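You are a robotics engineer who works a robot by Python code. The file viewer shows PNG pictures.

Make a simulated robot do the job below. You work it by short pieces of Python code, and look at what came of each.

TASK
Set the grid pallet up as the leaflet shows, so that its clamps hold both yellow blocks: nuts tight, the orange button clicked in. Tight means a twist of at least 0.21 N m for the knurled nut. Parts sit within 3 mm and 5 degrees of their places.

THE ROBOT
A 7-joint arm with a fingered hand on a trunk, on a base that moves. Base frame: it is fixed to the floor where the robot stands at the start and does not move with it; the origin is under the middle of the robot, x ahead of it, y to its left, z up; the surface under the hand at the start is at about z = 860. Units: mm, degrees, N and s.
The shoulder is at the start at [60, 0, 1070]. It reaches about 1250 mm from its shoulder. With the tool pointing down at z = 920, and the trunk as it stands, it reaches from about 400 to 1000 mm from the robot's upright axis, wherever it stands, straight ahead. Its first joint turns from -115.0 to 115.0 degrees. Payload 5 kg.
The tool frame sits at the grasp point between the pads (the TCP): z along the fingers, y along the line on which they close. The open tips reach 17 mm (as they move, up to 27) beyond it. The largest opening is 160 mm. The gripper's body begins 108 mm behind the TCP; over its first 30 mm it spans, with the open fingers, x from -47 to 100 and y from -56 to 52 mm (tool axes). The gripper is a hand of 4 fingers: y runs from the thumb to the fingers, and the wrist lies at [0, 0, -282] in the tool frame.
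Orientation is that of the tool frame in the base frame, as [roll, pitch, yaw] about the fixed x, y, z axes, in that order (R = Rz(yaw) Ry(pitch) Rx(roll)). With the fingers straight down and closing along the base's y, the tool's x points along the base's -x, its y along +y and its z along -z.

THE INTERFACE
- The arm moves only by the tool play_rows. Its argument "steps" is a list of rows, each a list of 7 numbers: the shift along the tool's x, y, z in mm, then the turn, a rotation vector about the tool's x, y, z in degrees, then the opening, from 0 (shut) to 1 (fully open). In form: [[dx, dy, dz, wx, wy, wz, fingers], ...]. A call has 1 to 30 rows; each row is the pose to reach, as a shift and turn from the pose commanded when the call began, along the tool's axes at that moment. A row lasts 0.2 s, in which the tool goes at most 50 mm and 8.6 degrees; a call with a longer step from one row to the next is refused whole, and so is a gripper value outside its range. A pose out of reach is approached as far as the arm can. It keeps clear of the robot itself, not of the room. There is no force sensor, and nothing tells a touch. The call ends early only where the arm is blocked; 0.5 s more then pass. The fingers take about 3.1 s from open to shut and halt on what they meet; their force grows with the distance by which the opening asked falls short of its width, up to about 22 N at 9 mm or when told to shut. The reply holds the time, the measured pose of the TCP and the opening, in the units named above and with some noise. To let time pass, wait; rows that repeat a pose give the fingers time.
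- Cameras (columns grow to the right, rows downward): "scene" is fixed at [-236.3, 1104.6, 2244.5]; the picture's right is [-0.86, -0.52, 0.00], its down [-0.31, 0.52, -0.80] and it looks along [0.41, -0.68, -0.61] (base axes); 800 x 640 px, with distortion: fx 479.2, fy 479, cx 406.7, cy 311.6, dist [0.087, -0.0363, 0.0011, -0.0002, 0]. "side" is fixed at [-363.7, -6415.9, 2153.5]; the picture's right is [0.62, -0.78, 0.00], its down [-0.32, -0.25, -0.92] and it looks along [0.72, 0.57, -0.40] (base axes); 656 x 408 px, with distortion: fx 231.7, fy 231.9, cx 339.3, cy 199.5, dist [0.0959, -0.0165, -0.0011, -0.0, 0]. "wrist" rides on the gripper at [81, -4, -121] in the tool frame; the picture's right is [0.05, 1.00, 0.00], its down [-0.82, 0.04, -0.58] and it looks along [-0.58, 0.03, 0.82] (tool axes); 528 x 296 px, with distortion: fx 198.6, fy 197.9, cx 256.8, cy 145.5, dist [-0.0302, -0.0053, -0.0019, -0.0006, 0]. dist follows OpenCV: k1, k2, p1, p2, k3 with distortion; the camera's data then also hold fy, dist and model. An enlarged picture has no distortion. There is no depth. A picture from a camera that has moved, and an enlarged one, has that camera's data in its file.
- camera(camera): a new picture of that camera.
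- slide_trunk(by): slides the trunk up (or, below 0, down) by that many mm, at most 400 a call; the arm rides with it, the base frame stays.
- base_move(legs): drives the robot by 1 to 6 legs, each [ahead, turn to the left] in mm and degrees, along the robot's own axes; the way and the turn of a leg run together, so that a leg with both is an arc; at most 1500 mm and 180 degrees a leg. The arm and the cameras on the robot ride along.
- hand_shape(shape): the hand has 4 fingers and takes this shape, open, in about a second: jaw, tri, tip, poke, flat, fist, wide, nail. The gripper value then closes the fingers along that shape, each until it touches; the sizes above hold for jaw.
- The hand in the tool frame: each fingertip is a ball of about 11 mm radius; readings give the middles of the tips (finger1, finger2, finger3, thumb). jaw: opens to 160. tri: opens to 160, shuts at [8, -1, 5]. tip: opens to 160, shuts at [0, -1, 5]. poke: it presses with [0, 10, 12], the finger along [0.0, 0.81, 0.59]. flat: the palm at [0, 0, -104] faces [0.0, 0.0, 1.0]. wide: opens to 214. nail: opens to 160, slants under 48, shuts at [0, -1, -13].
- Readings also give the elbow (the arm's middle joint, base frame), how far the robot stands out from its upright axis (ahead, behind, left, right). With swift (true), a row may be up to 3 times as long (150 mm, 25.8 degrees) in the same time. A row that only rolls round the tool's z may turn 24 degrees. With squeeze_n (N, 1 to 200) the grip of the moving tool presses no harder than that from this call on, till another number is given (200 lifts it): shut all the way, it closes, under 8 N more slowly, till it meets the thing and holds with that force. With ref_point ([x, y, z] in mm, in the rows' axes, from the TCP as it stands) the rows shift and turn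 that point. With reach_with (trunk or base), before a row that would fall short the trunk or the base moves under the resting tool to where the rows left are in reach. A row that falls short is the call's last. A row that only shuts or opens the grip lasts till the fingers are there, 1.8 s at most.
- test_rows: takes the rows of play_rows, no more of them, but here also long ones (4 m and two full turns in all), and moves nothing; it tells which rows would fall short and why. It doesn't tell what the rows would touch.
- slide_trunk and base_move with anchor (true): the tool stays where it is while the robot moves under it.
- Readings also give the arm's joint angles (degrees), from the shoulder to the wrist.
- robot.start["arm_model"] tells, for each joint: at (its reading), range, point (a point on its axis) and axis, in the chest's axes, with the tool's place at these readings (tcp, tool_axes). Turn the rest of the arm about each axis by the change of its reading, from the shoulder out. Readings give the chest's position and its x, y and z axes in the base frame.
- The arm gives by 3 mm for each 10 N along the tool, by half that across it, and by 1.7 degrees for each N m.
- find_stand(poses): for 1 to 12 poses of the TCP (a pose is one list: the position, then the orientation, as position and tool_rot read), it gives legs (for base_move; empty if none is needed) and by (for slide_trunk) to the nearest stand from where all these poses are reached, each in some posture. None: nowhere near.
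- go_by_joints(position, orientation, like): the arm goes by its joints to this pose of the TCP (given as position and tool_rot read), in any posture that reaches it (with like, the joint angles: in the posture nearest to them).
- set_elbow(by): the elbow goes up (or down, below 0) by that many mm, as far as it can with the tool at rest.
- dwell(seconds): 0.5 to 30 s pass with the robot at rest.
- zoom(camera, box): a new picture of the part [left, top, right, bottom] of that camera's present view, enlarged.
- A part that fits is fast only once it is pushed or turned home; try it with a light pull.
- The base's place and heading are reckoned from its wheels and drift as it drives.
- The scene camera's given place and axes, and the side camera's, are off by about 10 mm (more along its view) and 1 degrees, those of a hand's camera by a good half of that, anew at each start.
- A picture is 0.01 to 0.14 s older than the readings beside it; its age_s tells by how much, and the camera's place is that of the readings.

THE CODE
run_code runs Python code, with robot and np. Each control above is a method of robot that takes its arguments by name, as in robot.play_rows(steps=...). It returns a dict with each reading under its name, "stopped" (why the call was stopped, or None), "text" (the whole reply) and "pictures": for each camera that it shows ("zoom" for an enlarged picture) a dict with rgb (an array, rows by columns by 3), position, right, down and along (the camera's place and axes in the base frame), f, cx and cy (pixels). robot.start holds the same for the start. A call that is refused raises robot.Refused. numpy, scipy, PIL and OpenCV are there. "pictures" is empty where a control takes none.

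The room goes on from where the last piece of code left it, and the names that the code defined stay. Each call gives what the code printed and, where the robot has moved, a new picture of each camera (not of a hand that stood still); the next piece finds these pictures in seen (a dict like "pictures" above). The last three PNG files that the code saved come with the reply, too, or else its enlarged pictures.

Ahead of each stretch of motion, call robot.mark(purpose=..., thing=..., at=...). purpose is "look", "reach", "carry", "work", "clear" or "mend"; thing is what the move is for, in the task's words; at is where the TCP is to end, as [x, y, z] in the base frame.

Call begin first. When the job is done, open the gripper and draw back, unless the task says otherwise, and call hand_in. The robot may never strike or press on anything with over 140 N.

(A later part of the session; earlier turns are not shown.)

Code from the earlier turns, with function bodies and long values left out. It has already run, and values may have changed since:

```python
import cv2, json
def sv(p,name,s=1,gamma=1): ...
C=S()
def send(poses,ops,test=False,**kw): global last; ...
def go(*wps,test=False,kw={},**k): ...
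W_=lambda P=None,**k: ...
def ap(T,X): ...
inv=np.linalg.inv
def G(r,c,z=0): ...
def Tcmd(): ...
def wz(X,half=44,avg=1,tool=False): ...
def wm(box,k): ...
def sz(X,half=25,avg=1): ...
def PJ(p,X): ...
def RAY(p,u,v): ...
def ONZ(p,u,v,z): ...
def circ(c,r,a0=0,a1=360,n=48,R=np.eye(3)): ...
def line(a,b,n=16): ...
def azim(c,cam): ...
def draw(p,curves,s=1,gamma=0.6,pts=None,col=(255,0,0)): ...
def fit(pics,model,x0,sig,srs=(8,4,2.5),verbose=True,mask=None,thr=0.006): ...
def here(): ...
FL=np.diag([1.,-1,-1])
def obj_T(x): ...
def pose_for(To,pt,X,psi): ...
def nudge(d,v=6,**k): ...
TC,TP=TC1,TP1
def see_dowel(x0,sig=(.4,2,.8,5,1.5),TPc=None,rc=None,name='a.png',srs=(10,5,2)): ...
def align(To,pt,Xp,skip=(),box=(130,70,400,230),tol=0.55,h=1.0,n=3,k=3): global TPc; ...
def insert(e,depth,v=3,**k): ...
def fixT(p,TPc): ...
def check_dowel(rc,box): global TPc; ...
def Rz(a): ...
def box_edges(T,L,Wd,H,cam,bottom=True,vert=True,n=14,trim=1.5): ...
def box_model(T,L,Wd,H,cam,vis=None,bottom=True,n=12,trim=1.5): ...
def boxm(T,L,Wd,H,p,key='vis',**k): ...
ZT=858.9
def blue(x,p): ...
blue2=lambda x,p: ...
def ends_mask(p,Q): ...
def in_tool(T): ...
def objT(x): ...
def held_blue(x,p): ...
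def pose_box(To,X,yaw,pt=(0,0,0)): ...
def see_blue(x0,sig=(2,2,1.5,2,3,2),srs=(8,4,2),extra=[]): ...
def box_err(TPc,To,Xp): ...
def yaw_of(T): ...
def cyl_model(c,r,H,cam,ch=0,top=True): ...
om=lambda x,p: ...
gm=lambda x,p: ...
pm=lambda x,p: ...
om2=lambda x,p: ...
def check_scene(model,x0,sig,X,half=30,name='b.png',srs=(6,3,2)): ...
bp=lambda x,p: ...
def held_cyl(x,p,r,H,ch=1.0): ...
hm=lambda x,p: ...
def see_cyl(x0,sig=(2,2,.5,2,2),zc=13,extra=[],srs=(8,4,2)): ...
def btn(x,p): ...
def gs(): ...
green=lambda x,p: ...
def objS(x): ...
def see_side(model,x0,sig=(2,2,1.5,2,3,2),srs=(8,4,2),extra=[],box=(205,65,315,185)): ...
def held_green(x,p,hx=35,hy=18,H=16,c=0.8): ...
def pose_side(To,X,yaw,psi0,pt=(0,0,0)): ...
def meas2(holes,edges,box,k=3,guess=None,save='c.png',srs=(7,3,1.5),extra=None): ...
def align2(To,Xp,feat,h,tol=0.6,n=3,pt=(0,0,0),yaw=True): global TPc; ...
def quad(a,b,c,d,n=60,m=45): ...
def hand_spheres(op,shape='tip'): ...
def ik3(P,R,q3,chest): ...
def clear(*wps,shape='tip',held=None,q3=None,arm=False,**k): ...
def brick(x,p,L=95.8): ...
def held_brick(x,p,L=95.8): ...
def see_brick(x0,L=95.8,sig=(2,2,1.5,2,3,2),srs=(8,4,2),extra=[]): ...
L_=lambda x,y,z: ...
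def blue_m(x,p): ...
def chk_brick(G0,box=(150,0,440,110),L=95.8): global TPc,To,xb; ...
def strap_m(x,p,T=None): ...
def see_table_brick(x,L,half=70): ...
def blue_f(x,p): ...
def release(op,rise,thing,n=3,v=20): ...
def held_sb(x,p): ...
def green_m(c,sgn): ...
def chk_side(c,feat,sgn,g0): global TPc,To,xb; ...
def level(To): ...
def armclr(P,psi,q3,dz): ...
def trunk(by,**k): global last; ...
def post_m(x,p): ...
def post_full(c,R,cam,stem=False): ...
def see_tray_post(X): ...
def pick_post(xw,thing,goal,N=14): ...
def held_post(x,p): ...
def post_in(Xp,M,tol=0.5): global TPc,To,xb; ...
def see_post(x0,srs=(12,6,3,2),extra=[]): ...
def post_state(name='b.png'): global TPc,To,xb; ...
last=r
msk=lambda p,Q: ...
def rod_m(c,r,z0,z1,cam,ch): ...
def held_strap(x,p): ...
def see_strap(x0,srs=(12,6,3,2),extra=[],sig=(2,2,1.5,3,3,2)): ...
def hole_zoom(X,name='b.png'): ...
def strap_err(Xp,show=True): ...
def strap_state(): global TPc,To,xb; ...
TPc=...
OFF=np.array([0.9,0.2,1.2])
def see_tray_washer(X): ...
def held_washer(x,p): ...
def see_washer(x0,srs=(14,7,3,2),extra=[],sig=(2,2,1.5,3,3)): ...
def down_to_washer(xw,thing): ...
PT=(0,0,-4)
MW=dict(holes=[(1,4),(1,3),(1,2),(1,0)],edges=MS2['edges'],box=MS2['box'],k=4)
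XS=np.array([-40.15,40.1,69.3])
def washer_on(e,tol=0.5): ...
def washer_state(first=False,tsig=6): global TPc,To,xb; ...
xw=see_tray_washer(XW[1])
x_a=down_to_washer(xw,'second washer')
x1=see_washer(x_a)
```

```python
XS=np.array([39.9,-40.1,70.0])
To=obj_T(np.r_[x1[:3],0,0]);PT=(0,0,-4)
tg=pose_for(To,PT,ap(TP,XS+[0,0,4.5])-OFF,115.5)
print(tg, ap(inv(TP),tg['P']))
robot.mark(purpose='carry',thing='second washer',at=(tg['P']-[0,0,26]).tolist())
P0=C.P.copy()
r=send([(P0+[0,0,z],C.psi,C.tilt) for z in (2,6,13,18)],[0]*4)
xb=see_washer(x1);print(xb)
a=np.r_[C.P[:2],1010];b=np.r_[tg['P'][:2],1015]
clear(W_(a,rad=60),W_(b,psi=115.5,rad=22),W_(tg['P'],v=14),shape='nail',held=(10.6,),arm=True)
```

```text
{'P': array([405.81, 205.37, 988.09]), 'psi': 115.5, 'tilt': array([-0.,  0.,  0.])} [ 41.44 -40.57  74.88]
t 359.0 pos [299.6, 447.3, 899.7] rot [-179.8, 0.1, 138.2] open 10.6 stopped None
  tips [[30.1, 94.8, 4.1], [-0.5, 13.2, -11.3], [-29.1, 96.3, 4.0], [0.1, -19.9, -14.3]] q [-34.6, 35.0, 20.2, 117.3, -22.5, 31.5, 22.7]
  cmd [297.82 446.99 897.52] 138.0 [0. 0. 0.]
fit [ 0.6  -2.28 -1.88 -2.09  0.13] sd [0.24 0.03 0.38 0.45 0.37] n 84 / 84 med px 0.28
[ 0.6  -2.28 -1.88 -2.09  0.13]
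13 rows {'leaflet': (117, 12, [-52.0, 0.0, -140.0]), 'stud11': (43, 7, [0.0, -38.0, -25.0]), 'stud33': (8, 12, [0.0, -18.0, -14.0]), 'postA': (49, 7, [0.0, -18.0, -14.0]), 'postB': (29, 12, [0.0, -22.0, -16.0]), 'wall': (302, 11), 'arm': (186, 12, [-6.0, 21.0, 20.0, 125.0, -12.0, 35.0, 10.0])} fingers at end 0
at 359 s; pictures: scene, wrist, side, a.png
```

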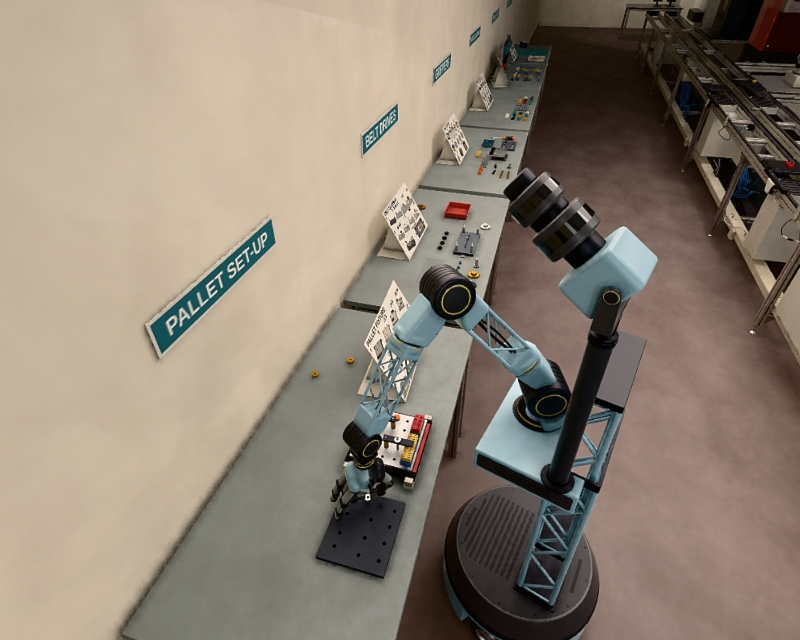

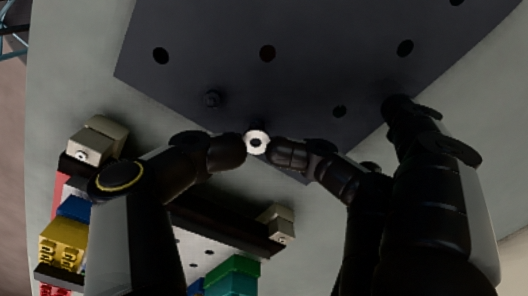

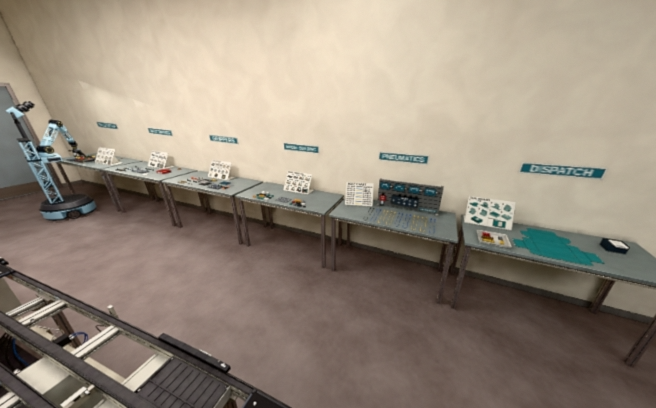

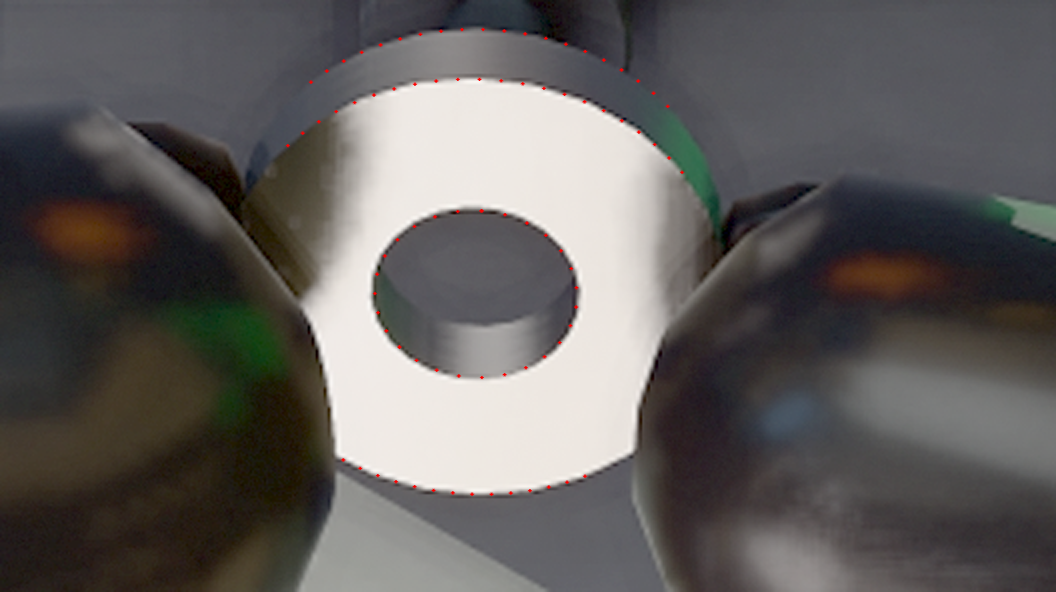

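```python
To=obj_T(np.r_[xb[:3],0,0])
tg=pose_for(To,PT,ap(TP,XS+[0,0,4.0])-OFF,115.5)
b=np.r_[tg['P'][:2],1015]
r=go(W_(a,rad=60),W_(b,psi=115.5,rad=22),W_(tg['P'],v=14))
m=wm([60,0,420,220],3)
cs=[ap(TP,circ(G(r_,c_),5.15,n=20)) for r_ in range(5) for c_ in range(5)]+[ap(TP,line([-105,-105,0],[105,-105,0],40)),ap(TP,line([-105,105,0],[105,105,0],40)),ap(TP,line([105,-105,0],[105,105,0],40))]
sv(draw(m,cs,1,0.7),'c.png')
```

```text
t 362.2 pos [405.9, 205.5, 990.8] rot [-180.0, 0.2, 115.5] open 9.9 stopped None
  tips [[30.1, 94.8, 4.1], [-0.5, 13.2, -11.3], [-30.0, 95.5, 5.2], [0.1, -19.9, -14.3]] q [-9.3, 20.5, 16.5, 125.2, -10.1, 35.4, 7.6]
  cmd [405.62 205.64 988.13] 115.5 [0. 0. 0.]
at 362 s; pictures: scene, wrist, side, c.png
```

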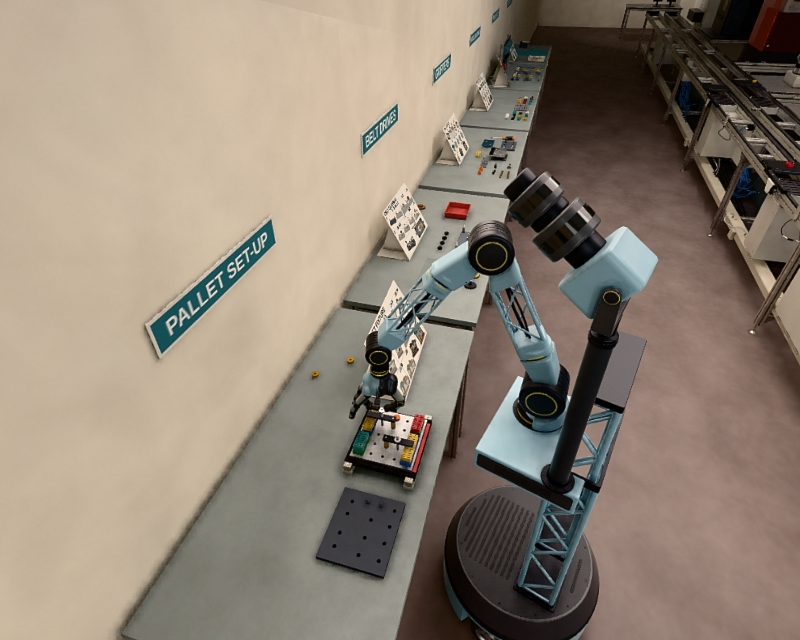

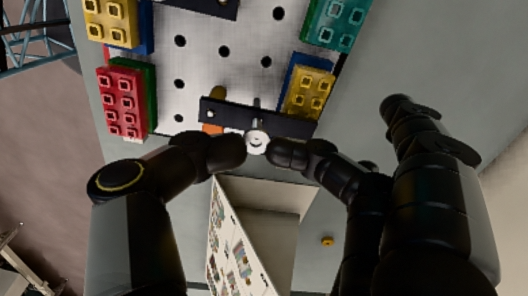

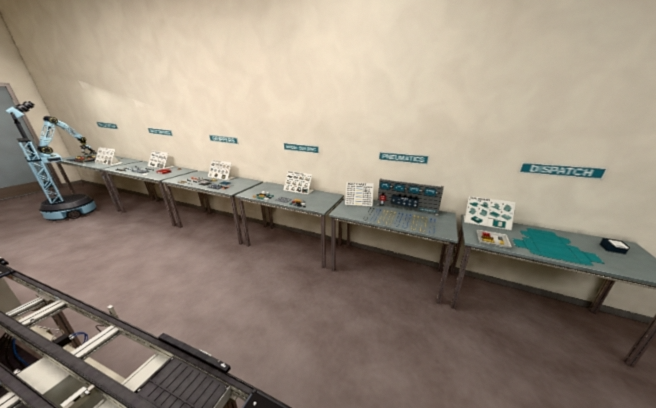

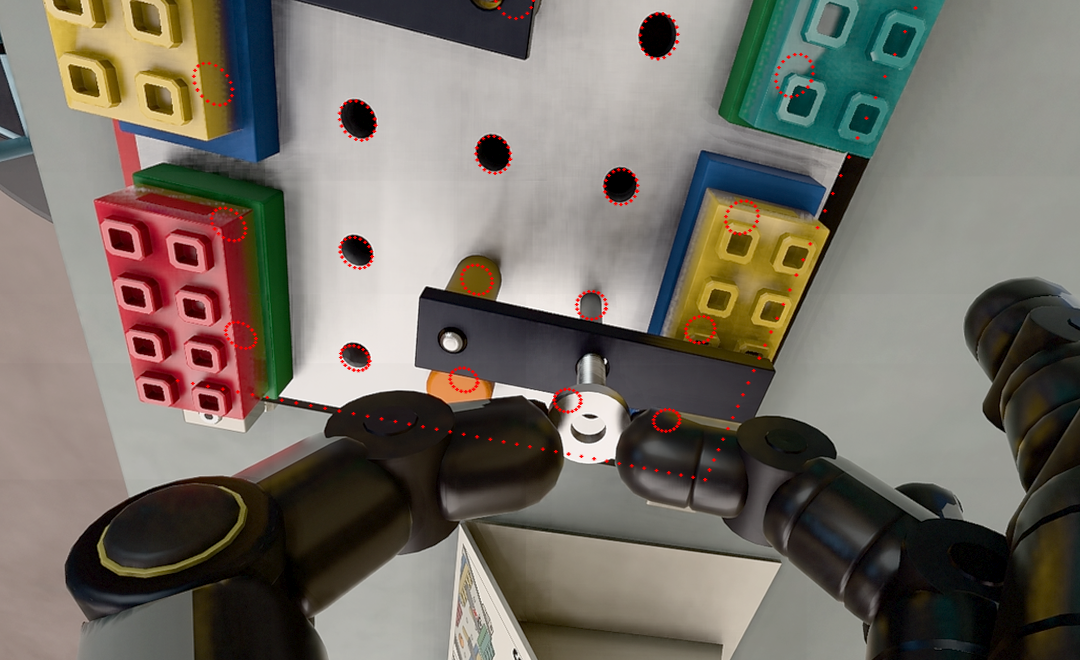

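```python
MW_11=MW
MW=dict(holes=[(1,2),(1,3),(1,4),(2,2),(3,2),(3,1)],edges=[([-62,-105,0],[-48,-105,0])],box=(145,0,300,140),k=5)
e,ok=washer_state(True)
print(ap(inv(TP),TPc[:3,3]))
```

```text
fit [ 0.28  0.14 -0.82  0.23  0.11 -0.02] sd [0.03 0.03 0.12 0.09 0.16 0.03] n 176 / 176 med px 0.03
fit [ 0.47 -2.14 -1.76 -2.09  0.2 ] sd [0.21 0.04 0.33 0.47 0.33] n 84 / 84 med px 0.28
washer err [-0.52  0.16  4.54] ok True
[-0.22  0.14 -1.62]
at 362 s; pictures: c.png, a.png
```

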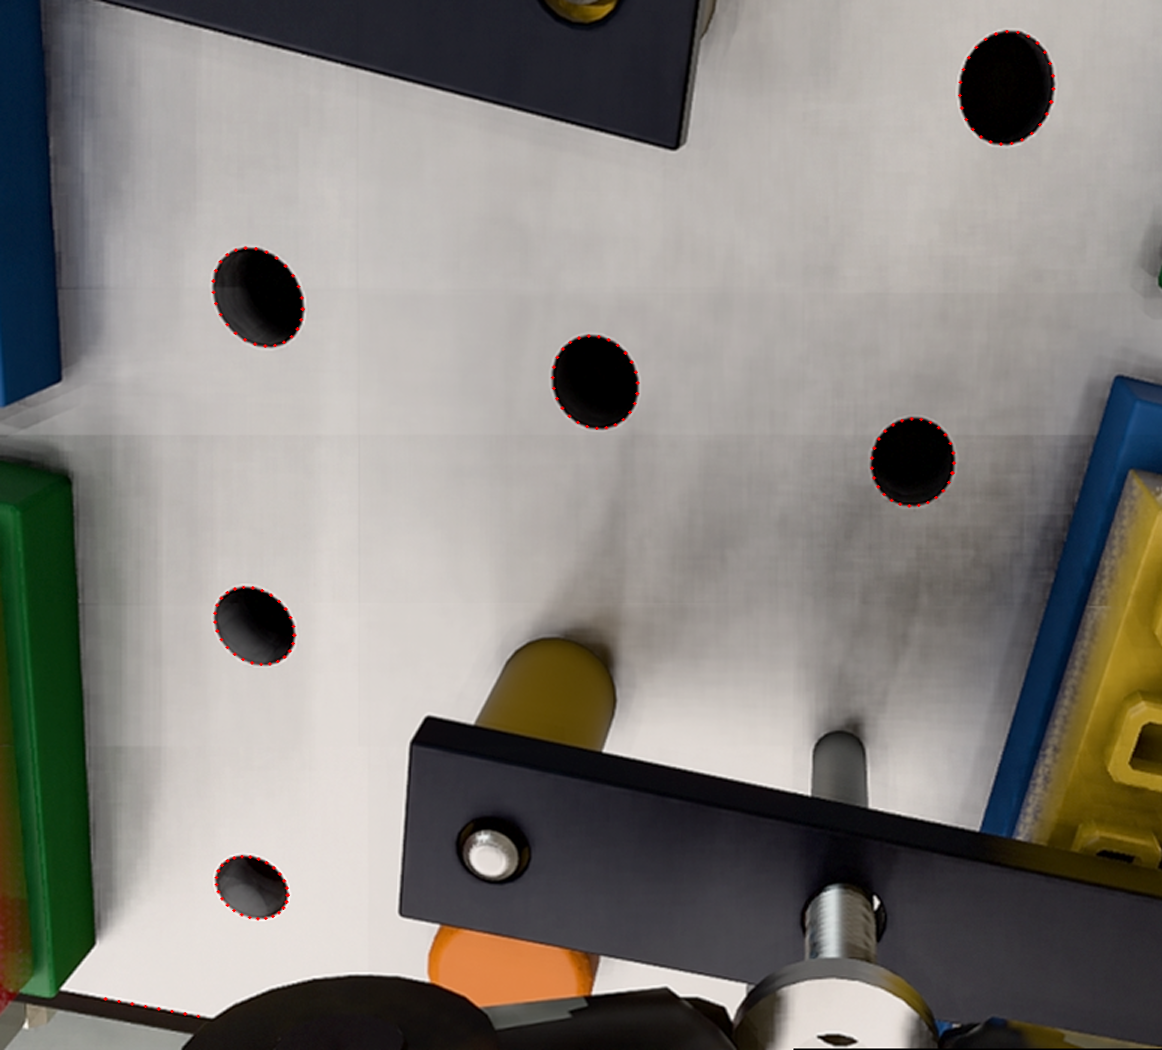

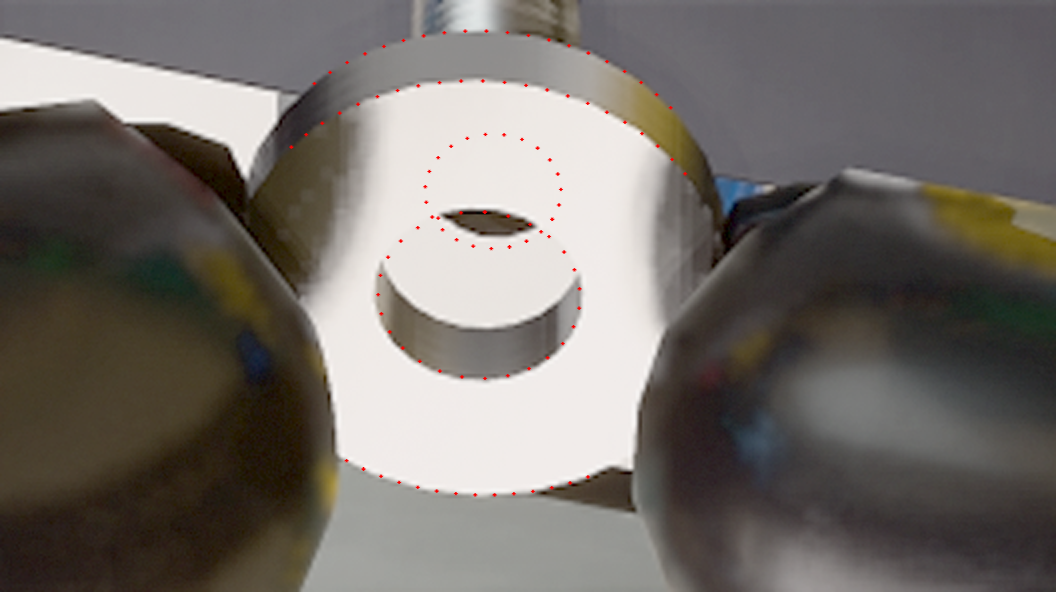

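```python
nudge([0.5,-0.15,-3.2],v=3);e,ok=washer_state()
sv(sz(ap(TP,XS),14,3),'b.png',1.2,0.8)
```

```text
t 362.9 pos [407.8, 206.7, 987.7] rot [-180.0, 0.2, 115.6] open 9.9 stopped None
  tips [[30.1, 94.8, 4.1], [-0.5, 13.2, -11.3], [-30.0, 95.5, 5.2], [0.1, -19.9, -14.3]] q [-9.5, 20.9, 16.4, 125.1, -10.3, 35.2, 7.8]
  cmd [406.14 205.63 984.93] 115.5 [0. 0. 0.]
fit [-1.37 -0.64 -0.32  0.08  0.04 -0.05] sd [0.03 0.03 0.12 0.09 0.16 0.03] n 176 / 176 med px 0.04
fit [ 0.49 -2.17 -1.81 -1.81  0.07] sd [0.21 0.03 0.32 0.49 0.33] n 84 / 84 med px 0.28
washer err [1.28 0.77 1.8 ] ok True
at 363 s; pictures: scene, wrist, side, a.png, b.png
```

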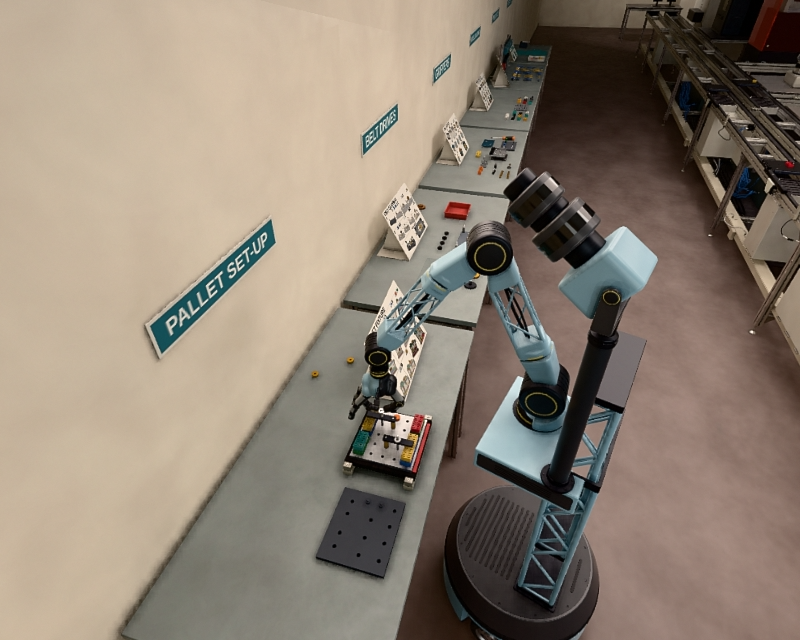

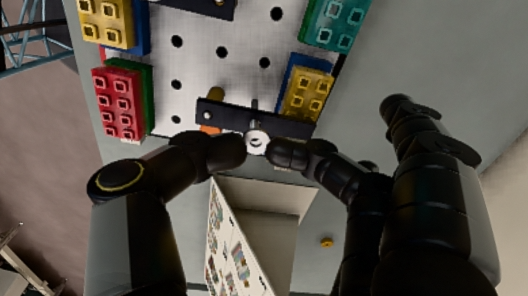

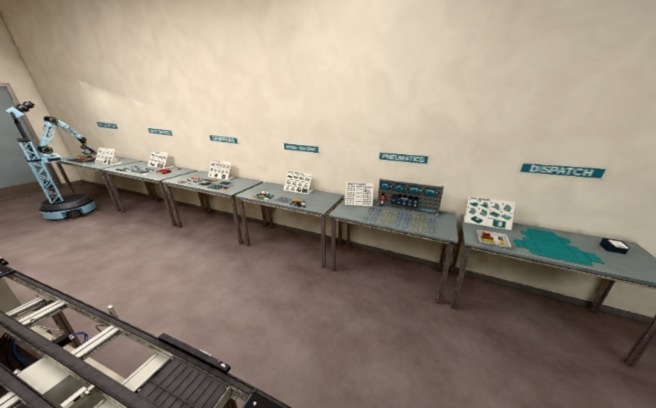

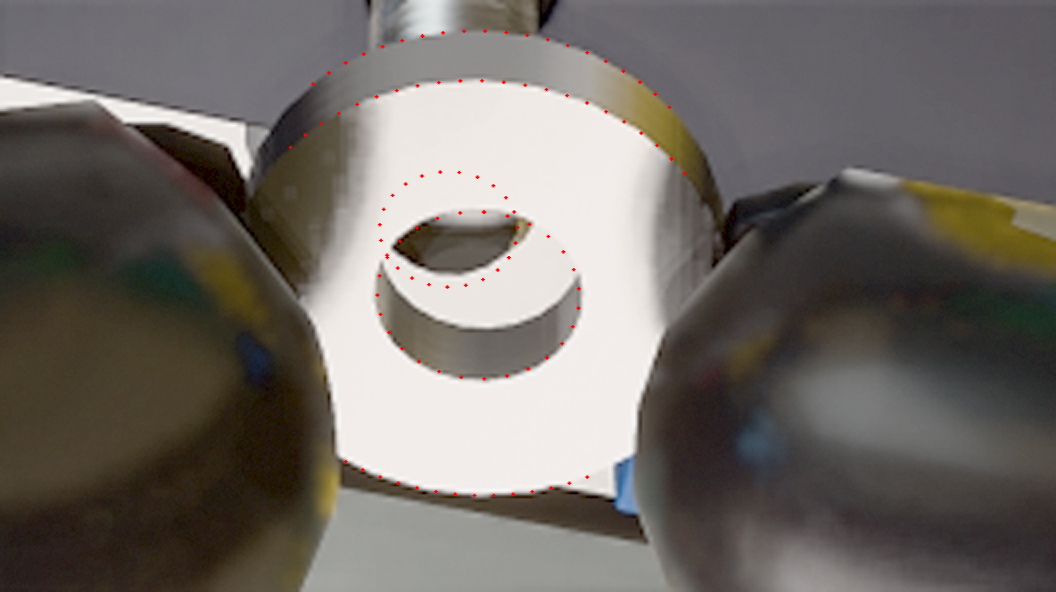

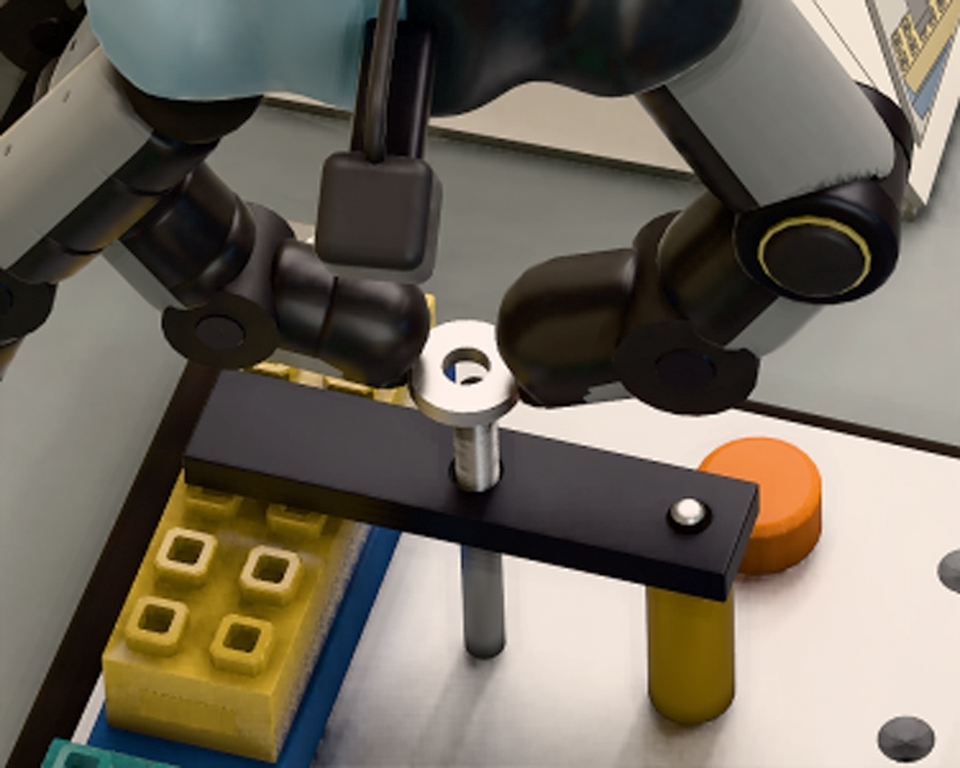

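```python
nudge([-1.1,-1.05,-1.0],v=3);e,ok=washer_state()
sv(sz(ap(TP,XS),10,3),'b.png',1.2,0.8)
```

```text
t 363.6 pos [406.9, 205.4, 986.5] rot [-180.0, 0.2, 115.6] open 9.9 stopped None
  tips [[30.1, 94.8, 4.1], [-0.5, 13.2, -11.3], [-30.0, 95.5, 5.2], [0.1, -19.9, -14.3]] q [-9.4, 20.9, 16.3, 125.4, -10.4, 34.9, 7.7]
  cmd [405.36 204.33 983.93] 115.5 [0. 0. 0.]
fit [0.65 0.44 0.23 0.01 0.06 0.03] sd [0.03 0.03 0.12 0.09 0.16 0.03] n 176 / 176 med px 0.23
fit [ 0.56 -2.15 -1.94 -1.89  0.18] sd [0.21 0.04 0.33 0.49 0.33] n 79 / 84 med px 0.31
washer err [-0.57 -0.65  0.75] ok True
at 364 s; pictures: scene, wrist, side, a.png, b.png
```

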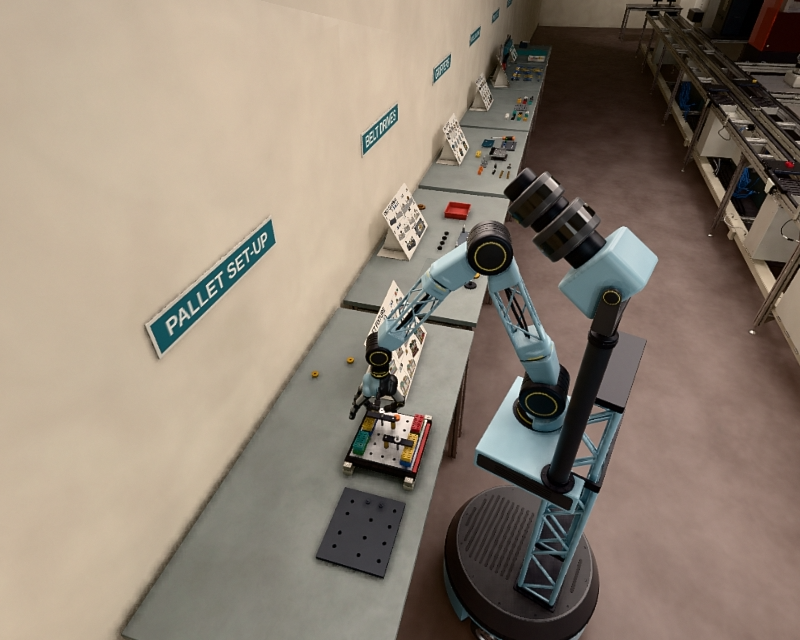

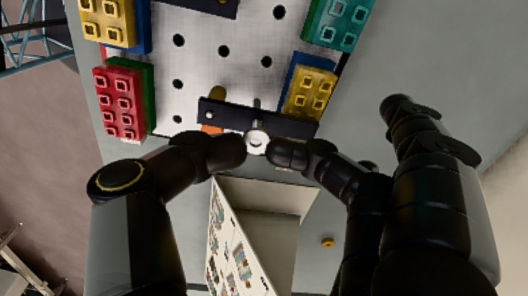

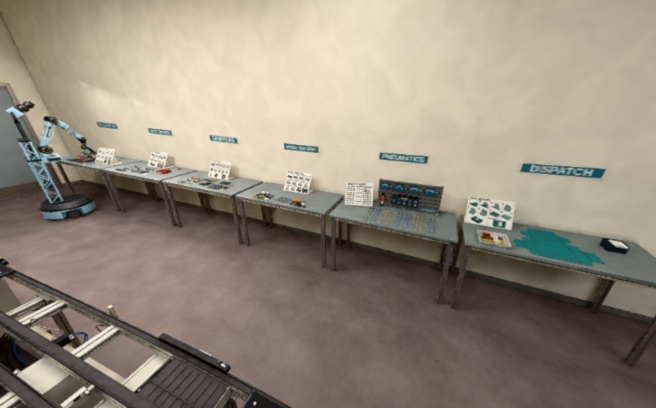

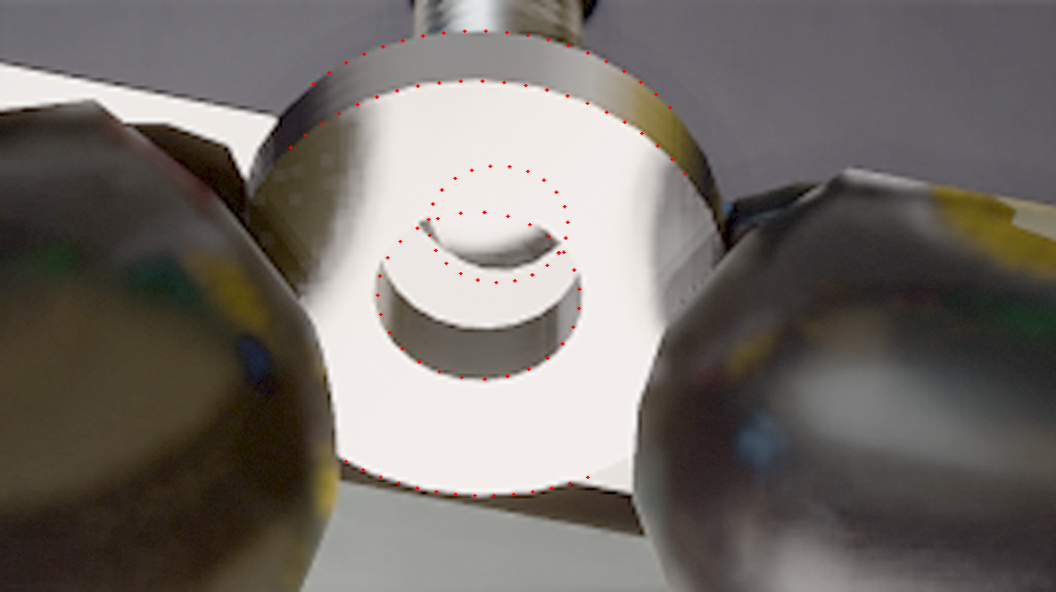

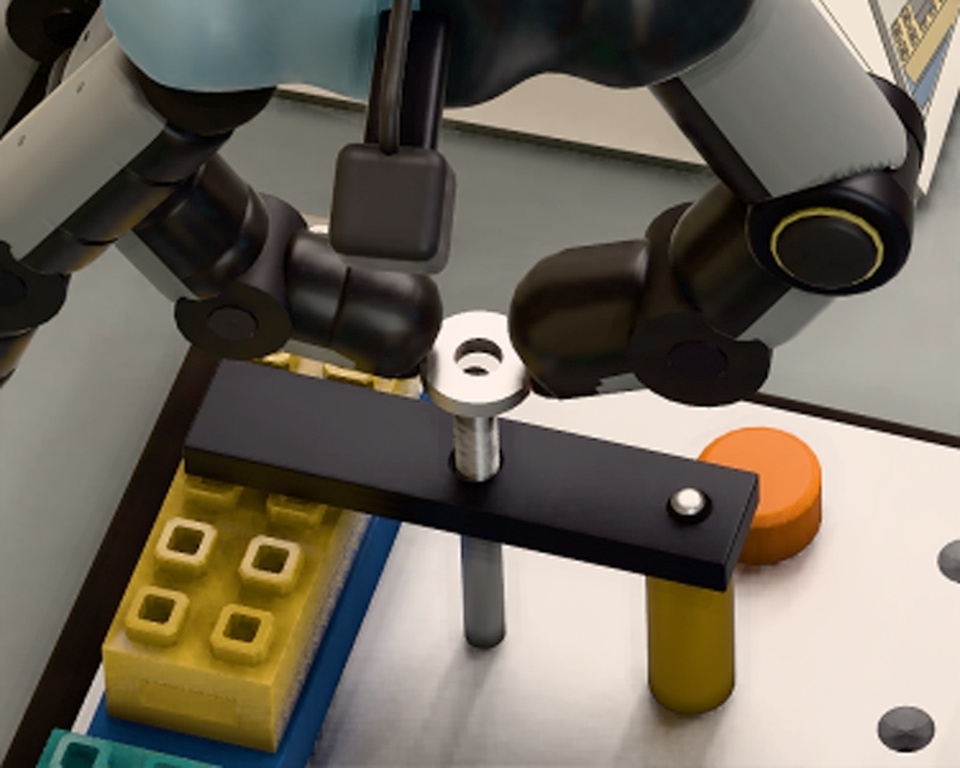

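```python
d=TP[:3,:3]@[0.35,0.1,0]
go(W_(C.P+d+[0,0,-1.0],v=1.5,rad=0.5),W_(C.P+d+[0,0,-4.6],v=1.5));e,ok=washer_state()
```

```text
t 364.6 pos [407.4, 205.3, 981.7] rot [-180.0, 0.2, 115.6] open 9.9 stopped None
  tips [[30.1, 94.8, 4.1], [-0.5, 13.2, -11.3], [-30.0, 95.5, 5.2], [0.1, -19.9, -14.3]] q [-9.6, 21.4, 16.1, 125.4, -10.6, 34.5, 8.0]
  cmd [405.67 204.52 979.33] 115.5 [0. 0. 0.]
fit [-0.38 -0.65 -0.32  0.01  0.04 -0.04] sd [0.02 0.03 0.11 0.09 0.15 0.03] n 176 / 176 med px 0.23
fit [ 0.46 -2.16 -1.76 -1.61  0.24] sd [0.21 0.04 0.33 0.53 0.34] n 84 / 84 med px 0.27
washer err [ 0.15  0.01 -3.68] ok True
at 365 s; pictures: scene, wrist, side, a.png
```

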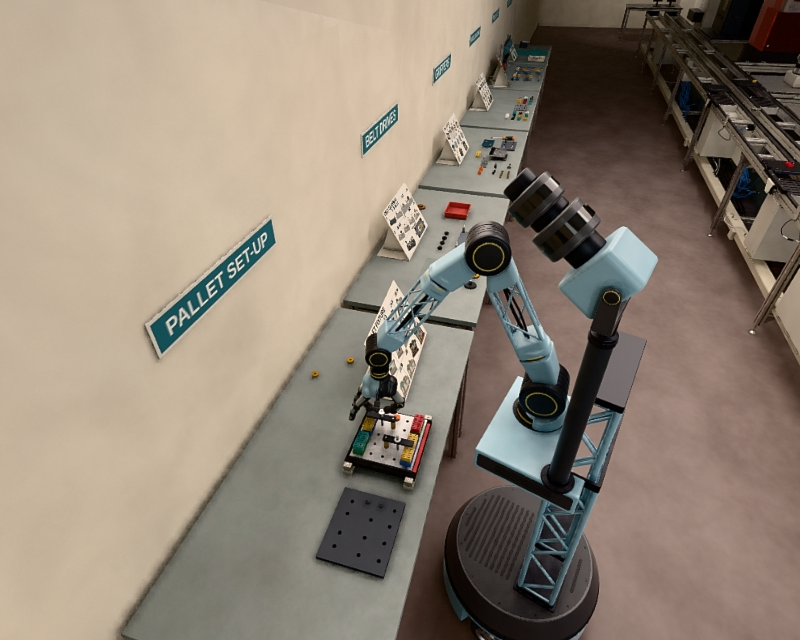

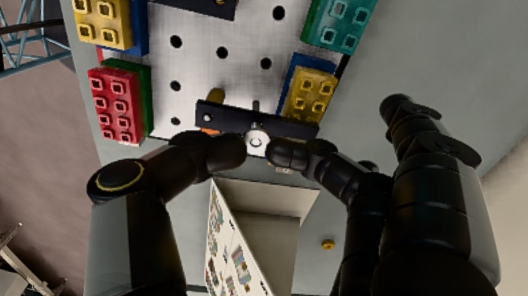

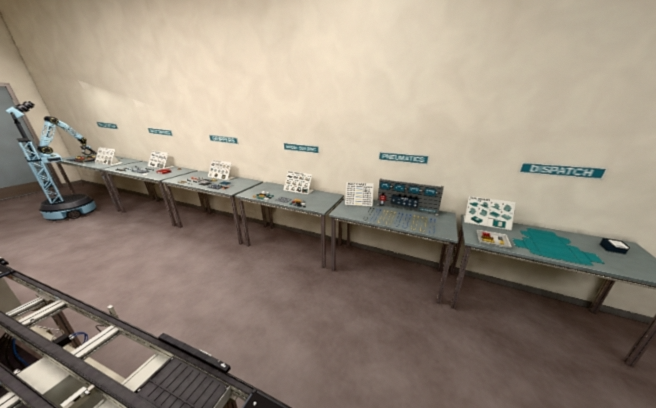

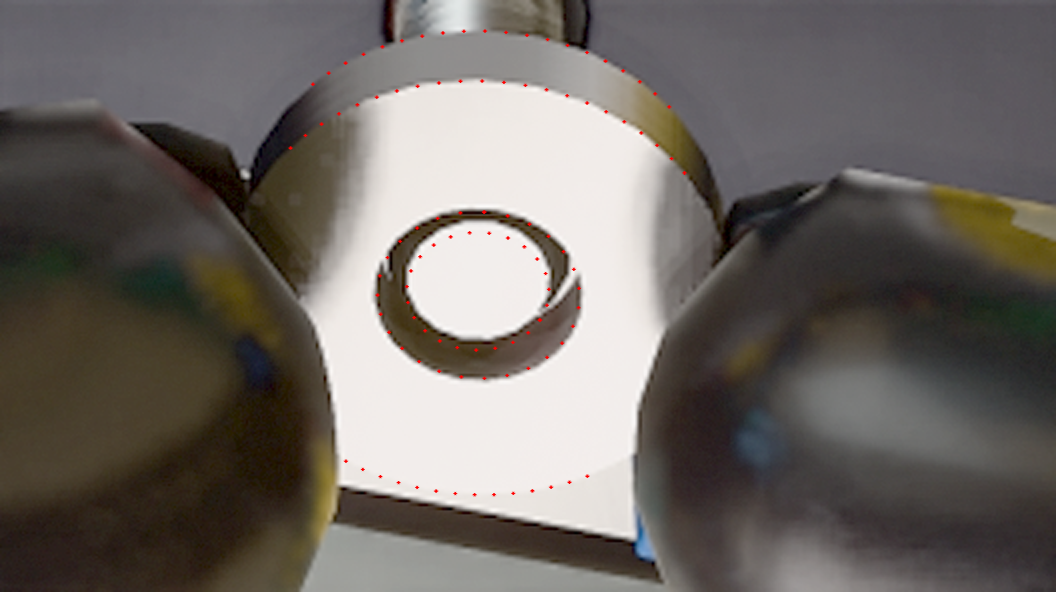

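```python
go(W_(C.P+[0,0,-(70+e[2]-48.3)],v=6));e,ok=washer_state()
N1=np.array([801,99.5,ZT]);N2=np.array([728.6,-38.9,ZT])
pn1=sz(N1+[0,0,5],8,4);pn2=sz(N2+[0,0,5],8,4)
def crop(p,X,h=90,s=3):
    u,v=PJ(p,np.array([X]))[0];a=p['rgb'][int(v-h):int(v+h),int(u-h):int(u+h)];return cv2.resize(a,None,fx=s,fy=s,interpolation=cv2.INTER_CUBIC)
print(pn1['rgb'].shape,pn1['f'])
sv(np.hstack([crop(pn1,N1+[0,0,5],60,4),crop(pn2,N2+[0,0,5],60,4)]),'b.png',1,0.8)
w2=wz(N2+[0,0,5],20,3);sv(w2,'c.png',1.5,0.7)
```

```text
t 365.7 pos [408.0, 205.8, 963.5] rot [-180.0, 0.2, 115.5] open 9.9 stopped None
  tips [[30.1, 94.8, 4.1], [-0.5, 13.2, -11.3], [-30.0, 95.5, 5.2], [0.1, -19.9, -14.3]] q [-10.3, 23.2, 15.4, 125.8, -11.5, 32.3, 8.8]
  cmd [405.67 204.52 961.31] 115.5 [0. 0. 0.]
fit [-0.31  0.4  -0.34 -0.01 -0.04  0.06] sd [0.02 0.03 0.1  0.09 0.14 0.03] n 168 / 176 med px 0.24
fit [ 0.66 -2.21 -2.08 -1.5   0.19] sd [0.23 0.04 0.36 0.6  0.39] n 79 / 84 med px 0.37
washer err [  0.44  -0.36 -21.06] ok True
(640, 800, 3) 7655.8
at 366 s; pictures: scene, wrist, side, a.png, b.png, c.png
```

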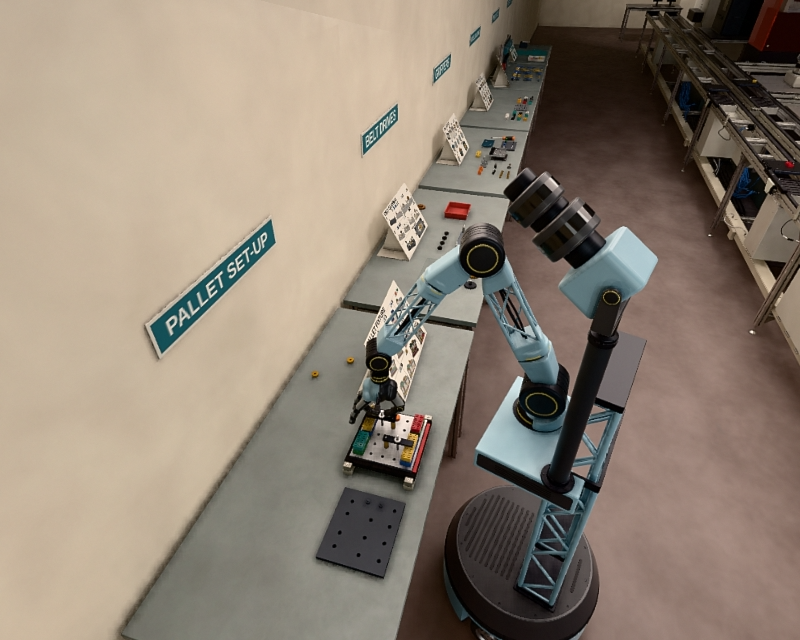

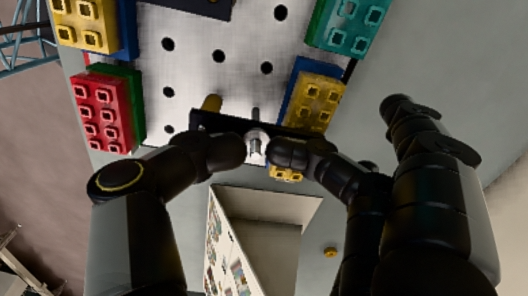

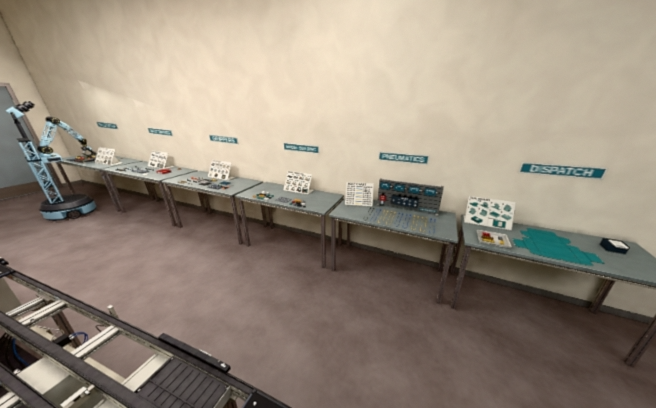

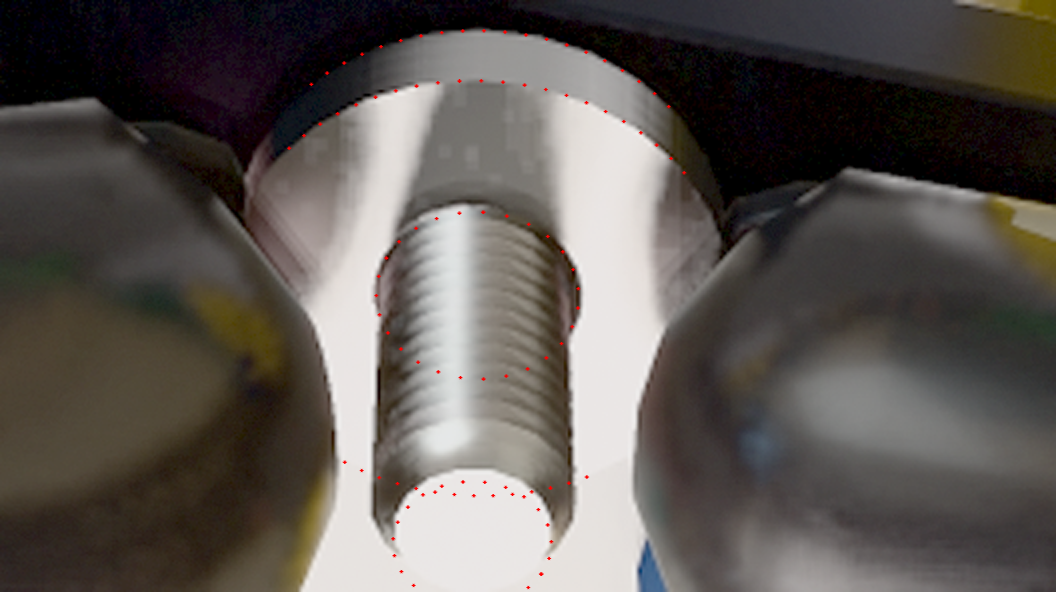

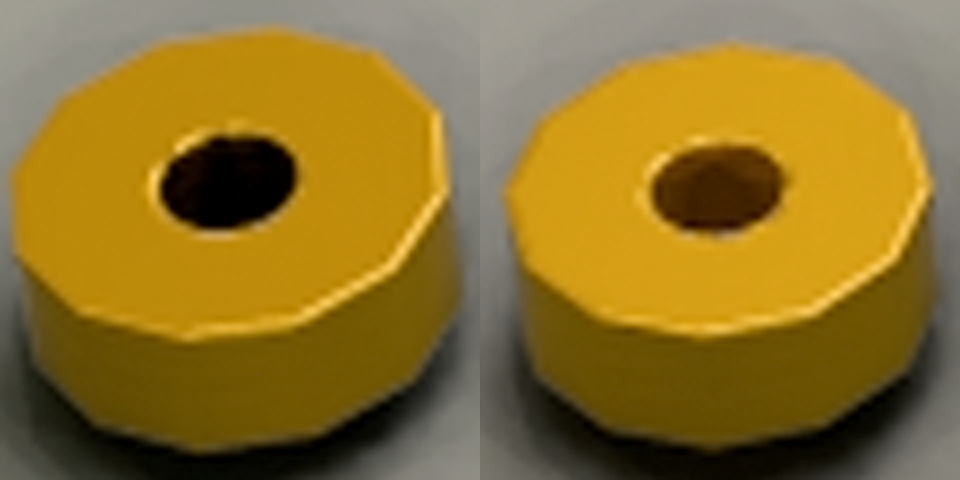

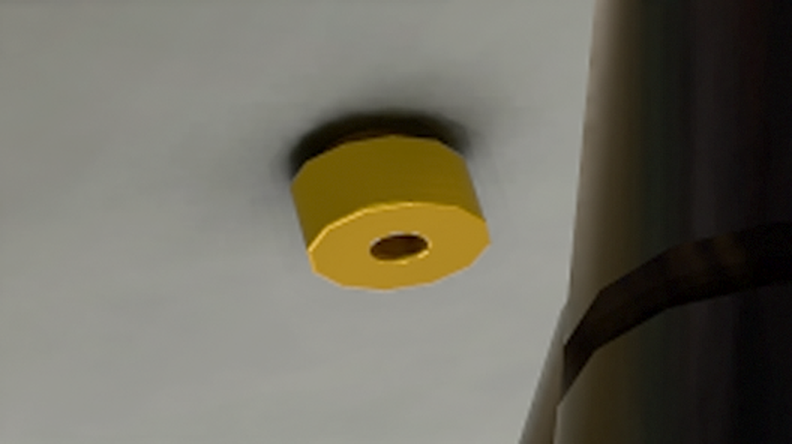

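```python
def nut_curves(cam,R,H,yaw,rh=4.2,T=np.eye(4),back=True,skip=None):
    """nut frame: origin middle of top face, z up. cam in nut frame"""
    a=np.radians(yaw+30*np.arange(13));V=np.c_[R*np.cos(a),R*np.sin(a),0*a];cs=[]
    return V
def nut_model(c,R,H,yaw,cam,yaw0,rh=4.3,ch=0.4):
    c=np.array(c,float);az=azim(c,cam);cs=[]
    for k in range(12):
        a0=np.radians(yaw+30*k);a1=a0+np.pi/6;A=np.array([np.cos(a0),np.sin(a0),0]);B=np.array([np.cos(a1),np.sin(a1),0])
        m=(yaw0+30*k+15-az+180)%360-180
        seg=lambda r,z:line(c+r*(0.88*A+0.12*B)+[0,0,z],c+r*(0.12*A+0.88*B)+[0,0,z],6)
        if abs(m)>95: cs.append(seg(R-ch*0.5,-ch*0.3))
        elif abs(m)<78: cs+= [seg(R-ch*0.5,-H+ch*0.3),seg(R-ch*0.5,-ch*0.5)]
    return cs
w2t=fixT(w2,TPc)
for nm,p,N in (('n1',pn1,N1),('n2',pn2,N2)):
    u,v=PJ(p,np.array([N+[0,0,5]]))[0];o=np.array([int(u-60),int(v-60)])
    uv={'n1':(229,181),'n2':(718-480,188)}[nm];uv=o+(np.array(uv)+0.5)/4-0.5
    print(nm,[ONZ(p,*uv,ZT+h).round(1) for h in (10,14,18)])
    if nm=='n2': o1,d1=RAY(p,*uv)
o2,d2=RAY(w2t,400/1.5,247/1.5)
A=np.c_[d1,-d2];t=np.linalg.lstsq(A,o2-o1,rcond=None)[0];print(o1+d1*t[0],o2+d2*t[1],ZT)
```

```text
n1 [array([801.7,  99.3, 868.9]), array([798.7, 102.2, 872.9]), array([795.7, 105.1, 876.9])]
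n2 [array([728.5, -38.8, 868.9]), array([725.7, -35.6, 872.9]), array([722.9, -32.3, 876.9])]
[722.36 -31.63 877.7 ] [722.42 -31.54 877.66] 858.9
at 366 s; pictures: none, as the robot has not moved
```

```python
def fit_nut(pics,c0,R0=14.3,H0=12,sig=(2,2,1,1,1.5,8),yaws=(0,7.5,15,22.5),srs=(8,4,2)):
    best=None
    for y0 in yaws:
        md=lambda x,p:nut_model(x[:3],x[3],x[4],x[5],p['T'][:3,3],y0)
        x=fit(pics,md,[*c0,R0,H0,y0],sig,srs=srs,verbose=False)
        r_=0
        for p,E in zip(pics,fit.obs):
            Q=np.vstack([PJ(p,line(cu[0],cu[-1],60)) for cu in md(x,p)]);r_+=np.mean(np.minimum(np.linalg.norm(E[:,None]-Q[None],axis=2).min(1),1.5))
        if best is None or r_<best[0]: best=(r_,x,y0)
    print('nut',best);return best[1]
xn2=fit_nut([pn2,w2t],[722.4,-31.6,877.7])
xn1=fit_nut([pn1],[795.1,105.7,xn2[2]],xn2[3],xn2[4],sig=(2,2,0.05,0.5,1,8))
ims=[]
for p,x in ((pn1,xn1),(pn2,xn2),(w2t,xn2)):
    im=draw(p,nut_model(x[:3],x[3],x[4],x[5],p['T'][:3,3],x[5]),3,0.7);u,v=(PJ(p,np.array([x[:3]-[0,0,6]]))[0]*3).astype(int);ims.append(im[v-200:v+200,u-220:u+220])
sv(np.hstack(ims),'b.png')
```

```text
nut (np.float64(0.7251602411592417), array([722.37, -31.72, 877.48,  13.94,  10.1 ,   3.07]), 0)
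nut (np.float64(0.2328208850746632), array([795.18, 105.69, 877.48,  13.98,  10.31,  -2.14]), 0)
at 366 s; pictures: b.png
```

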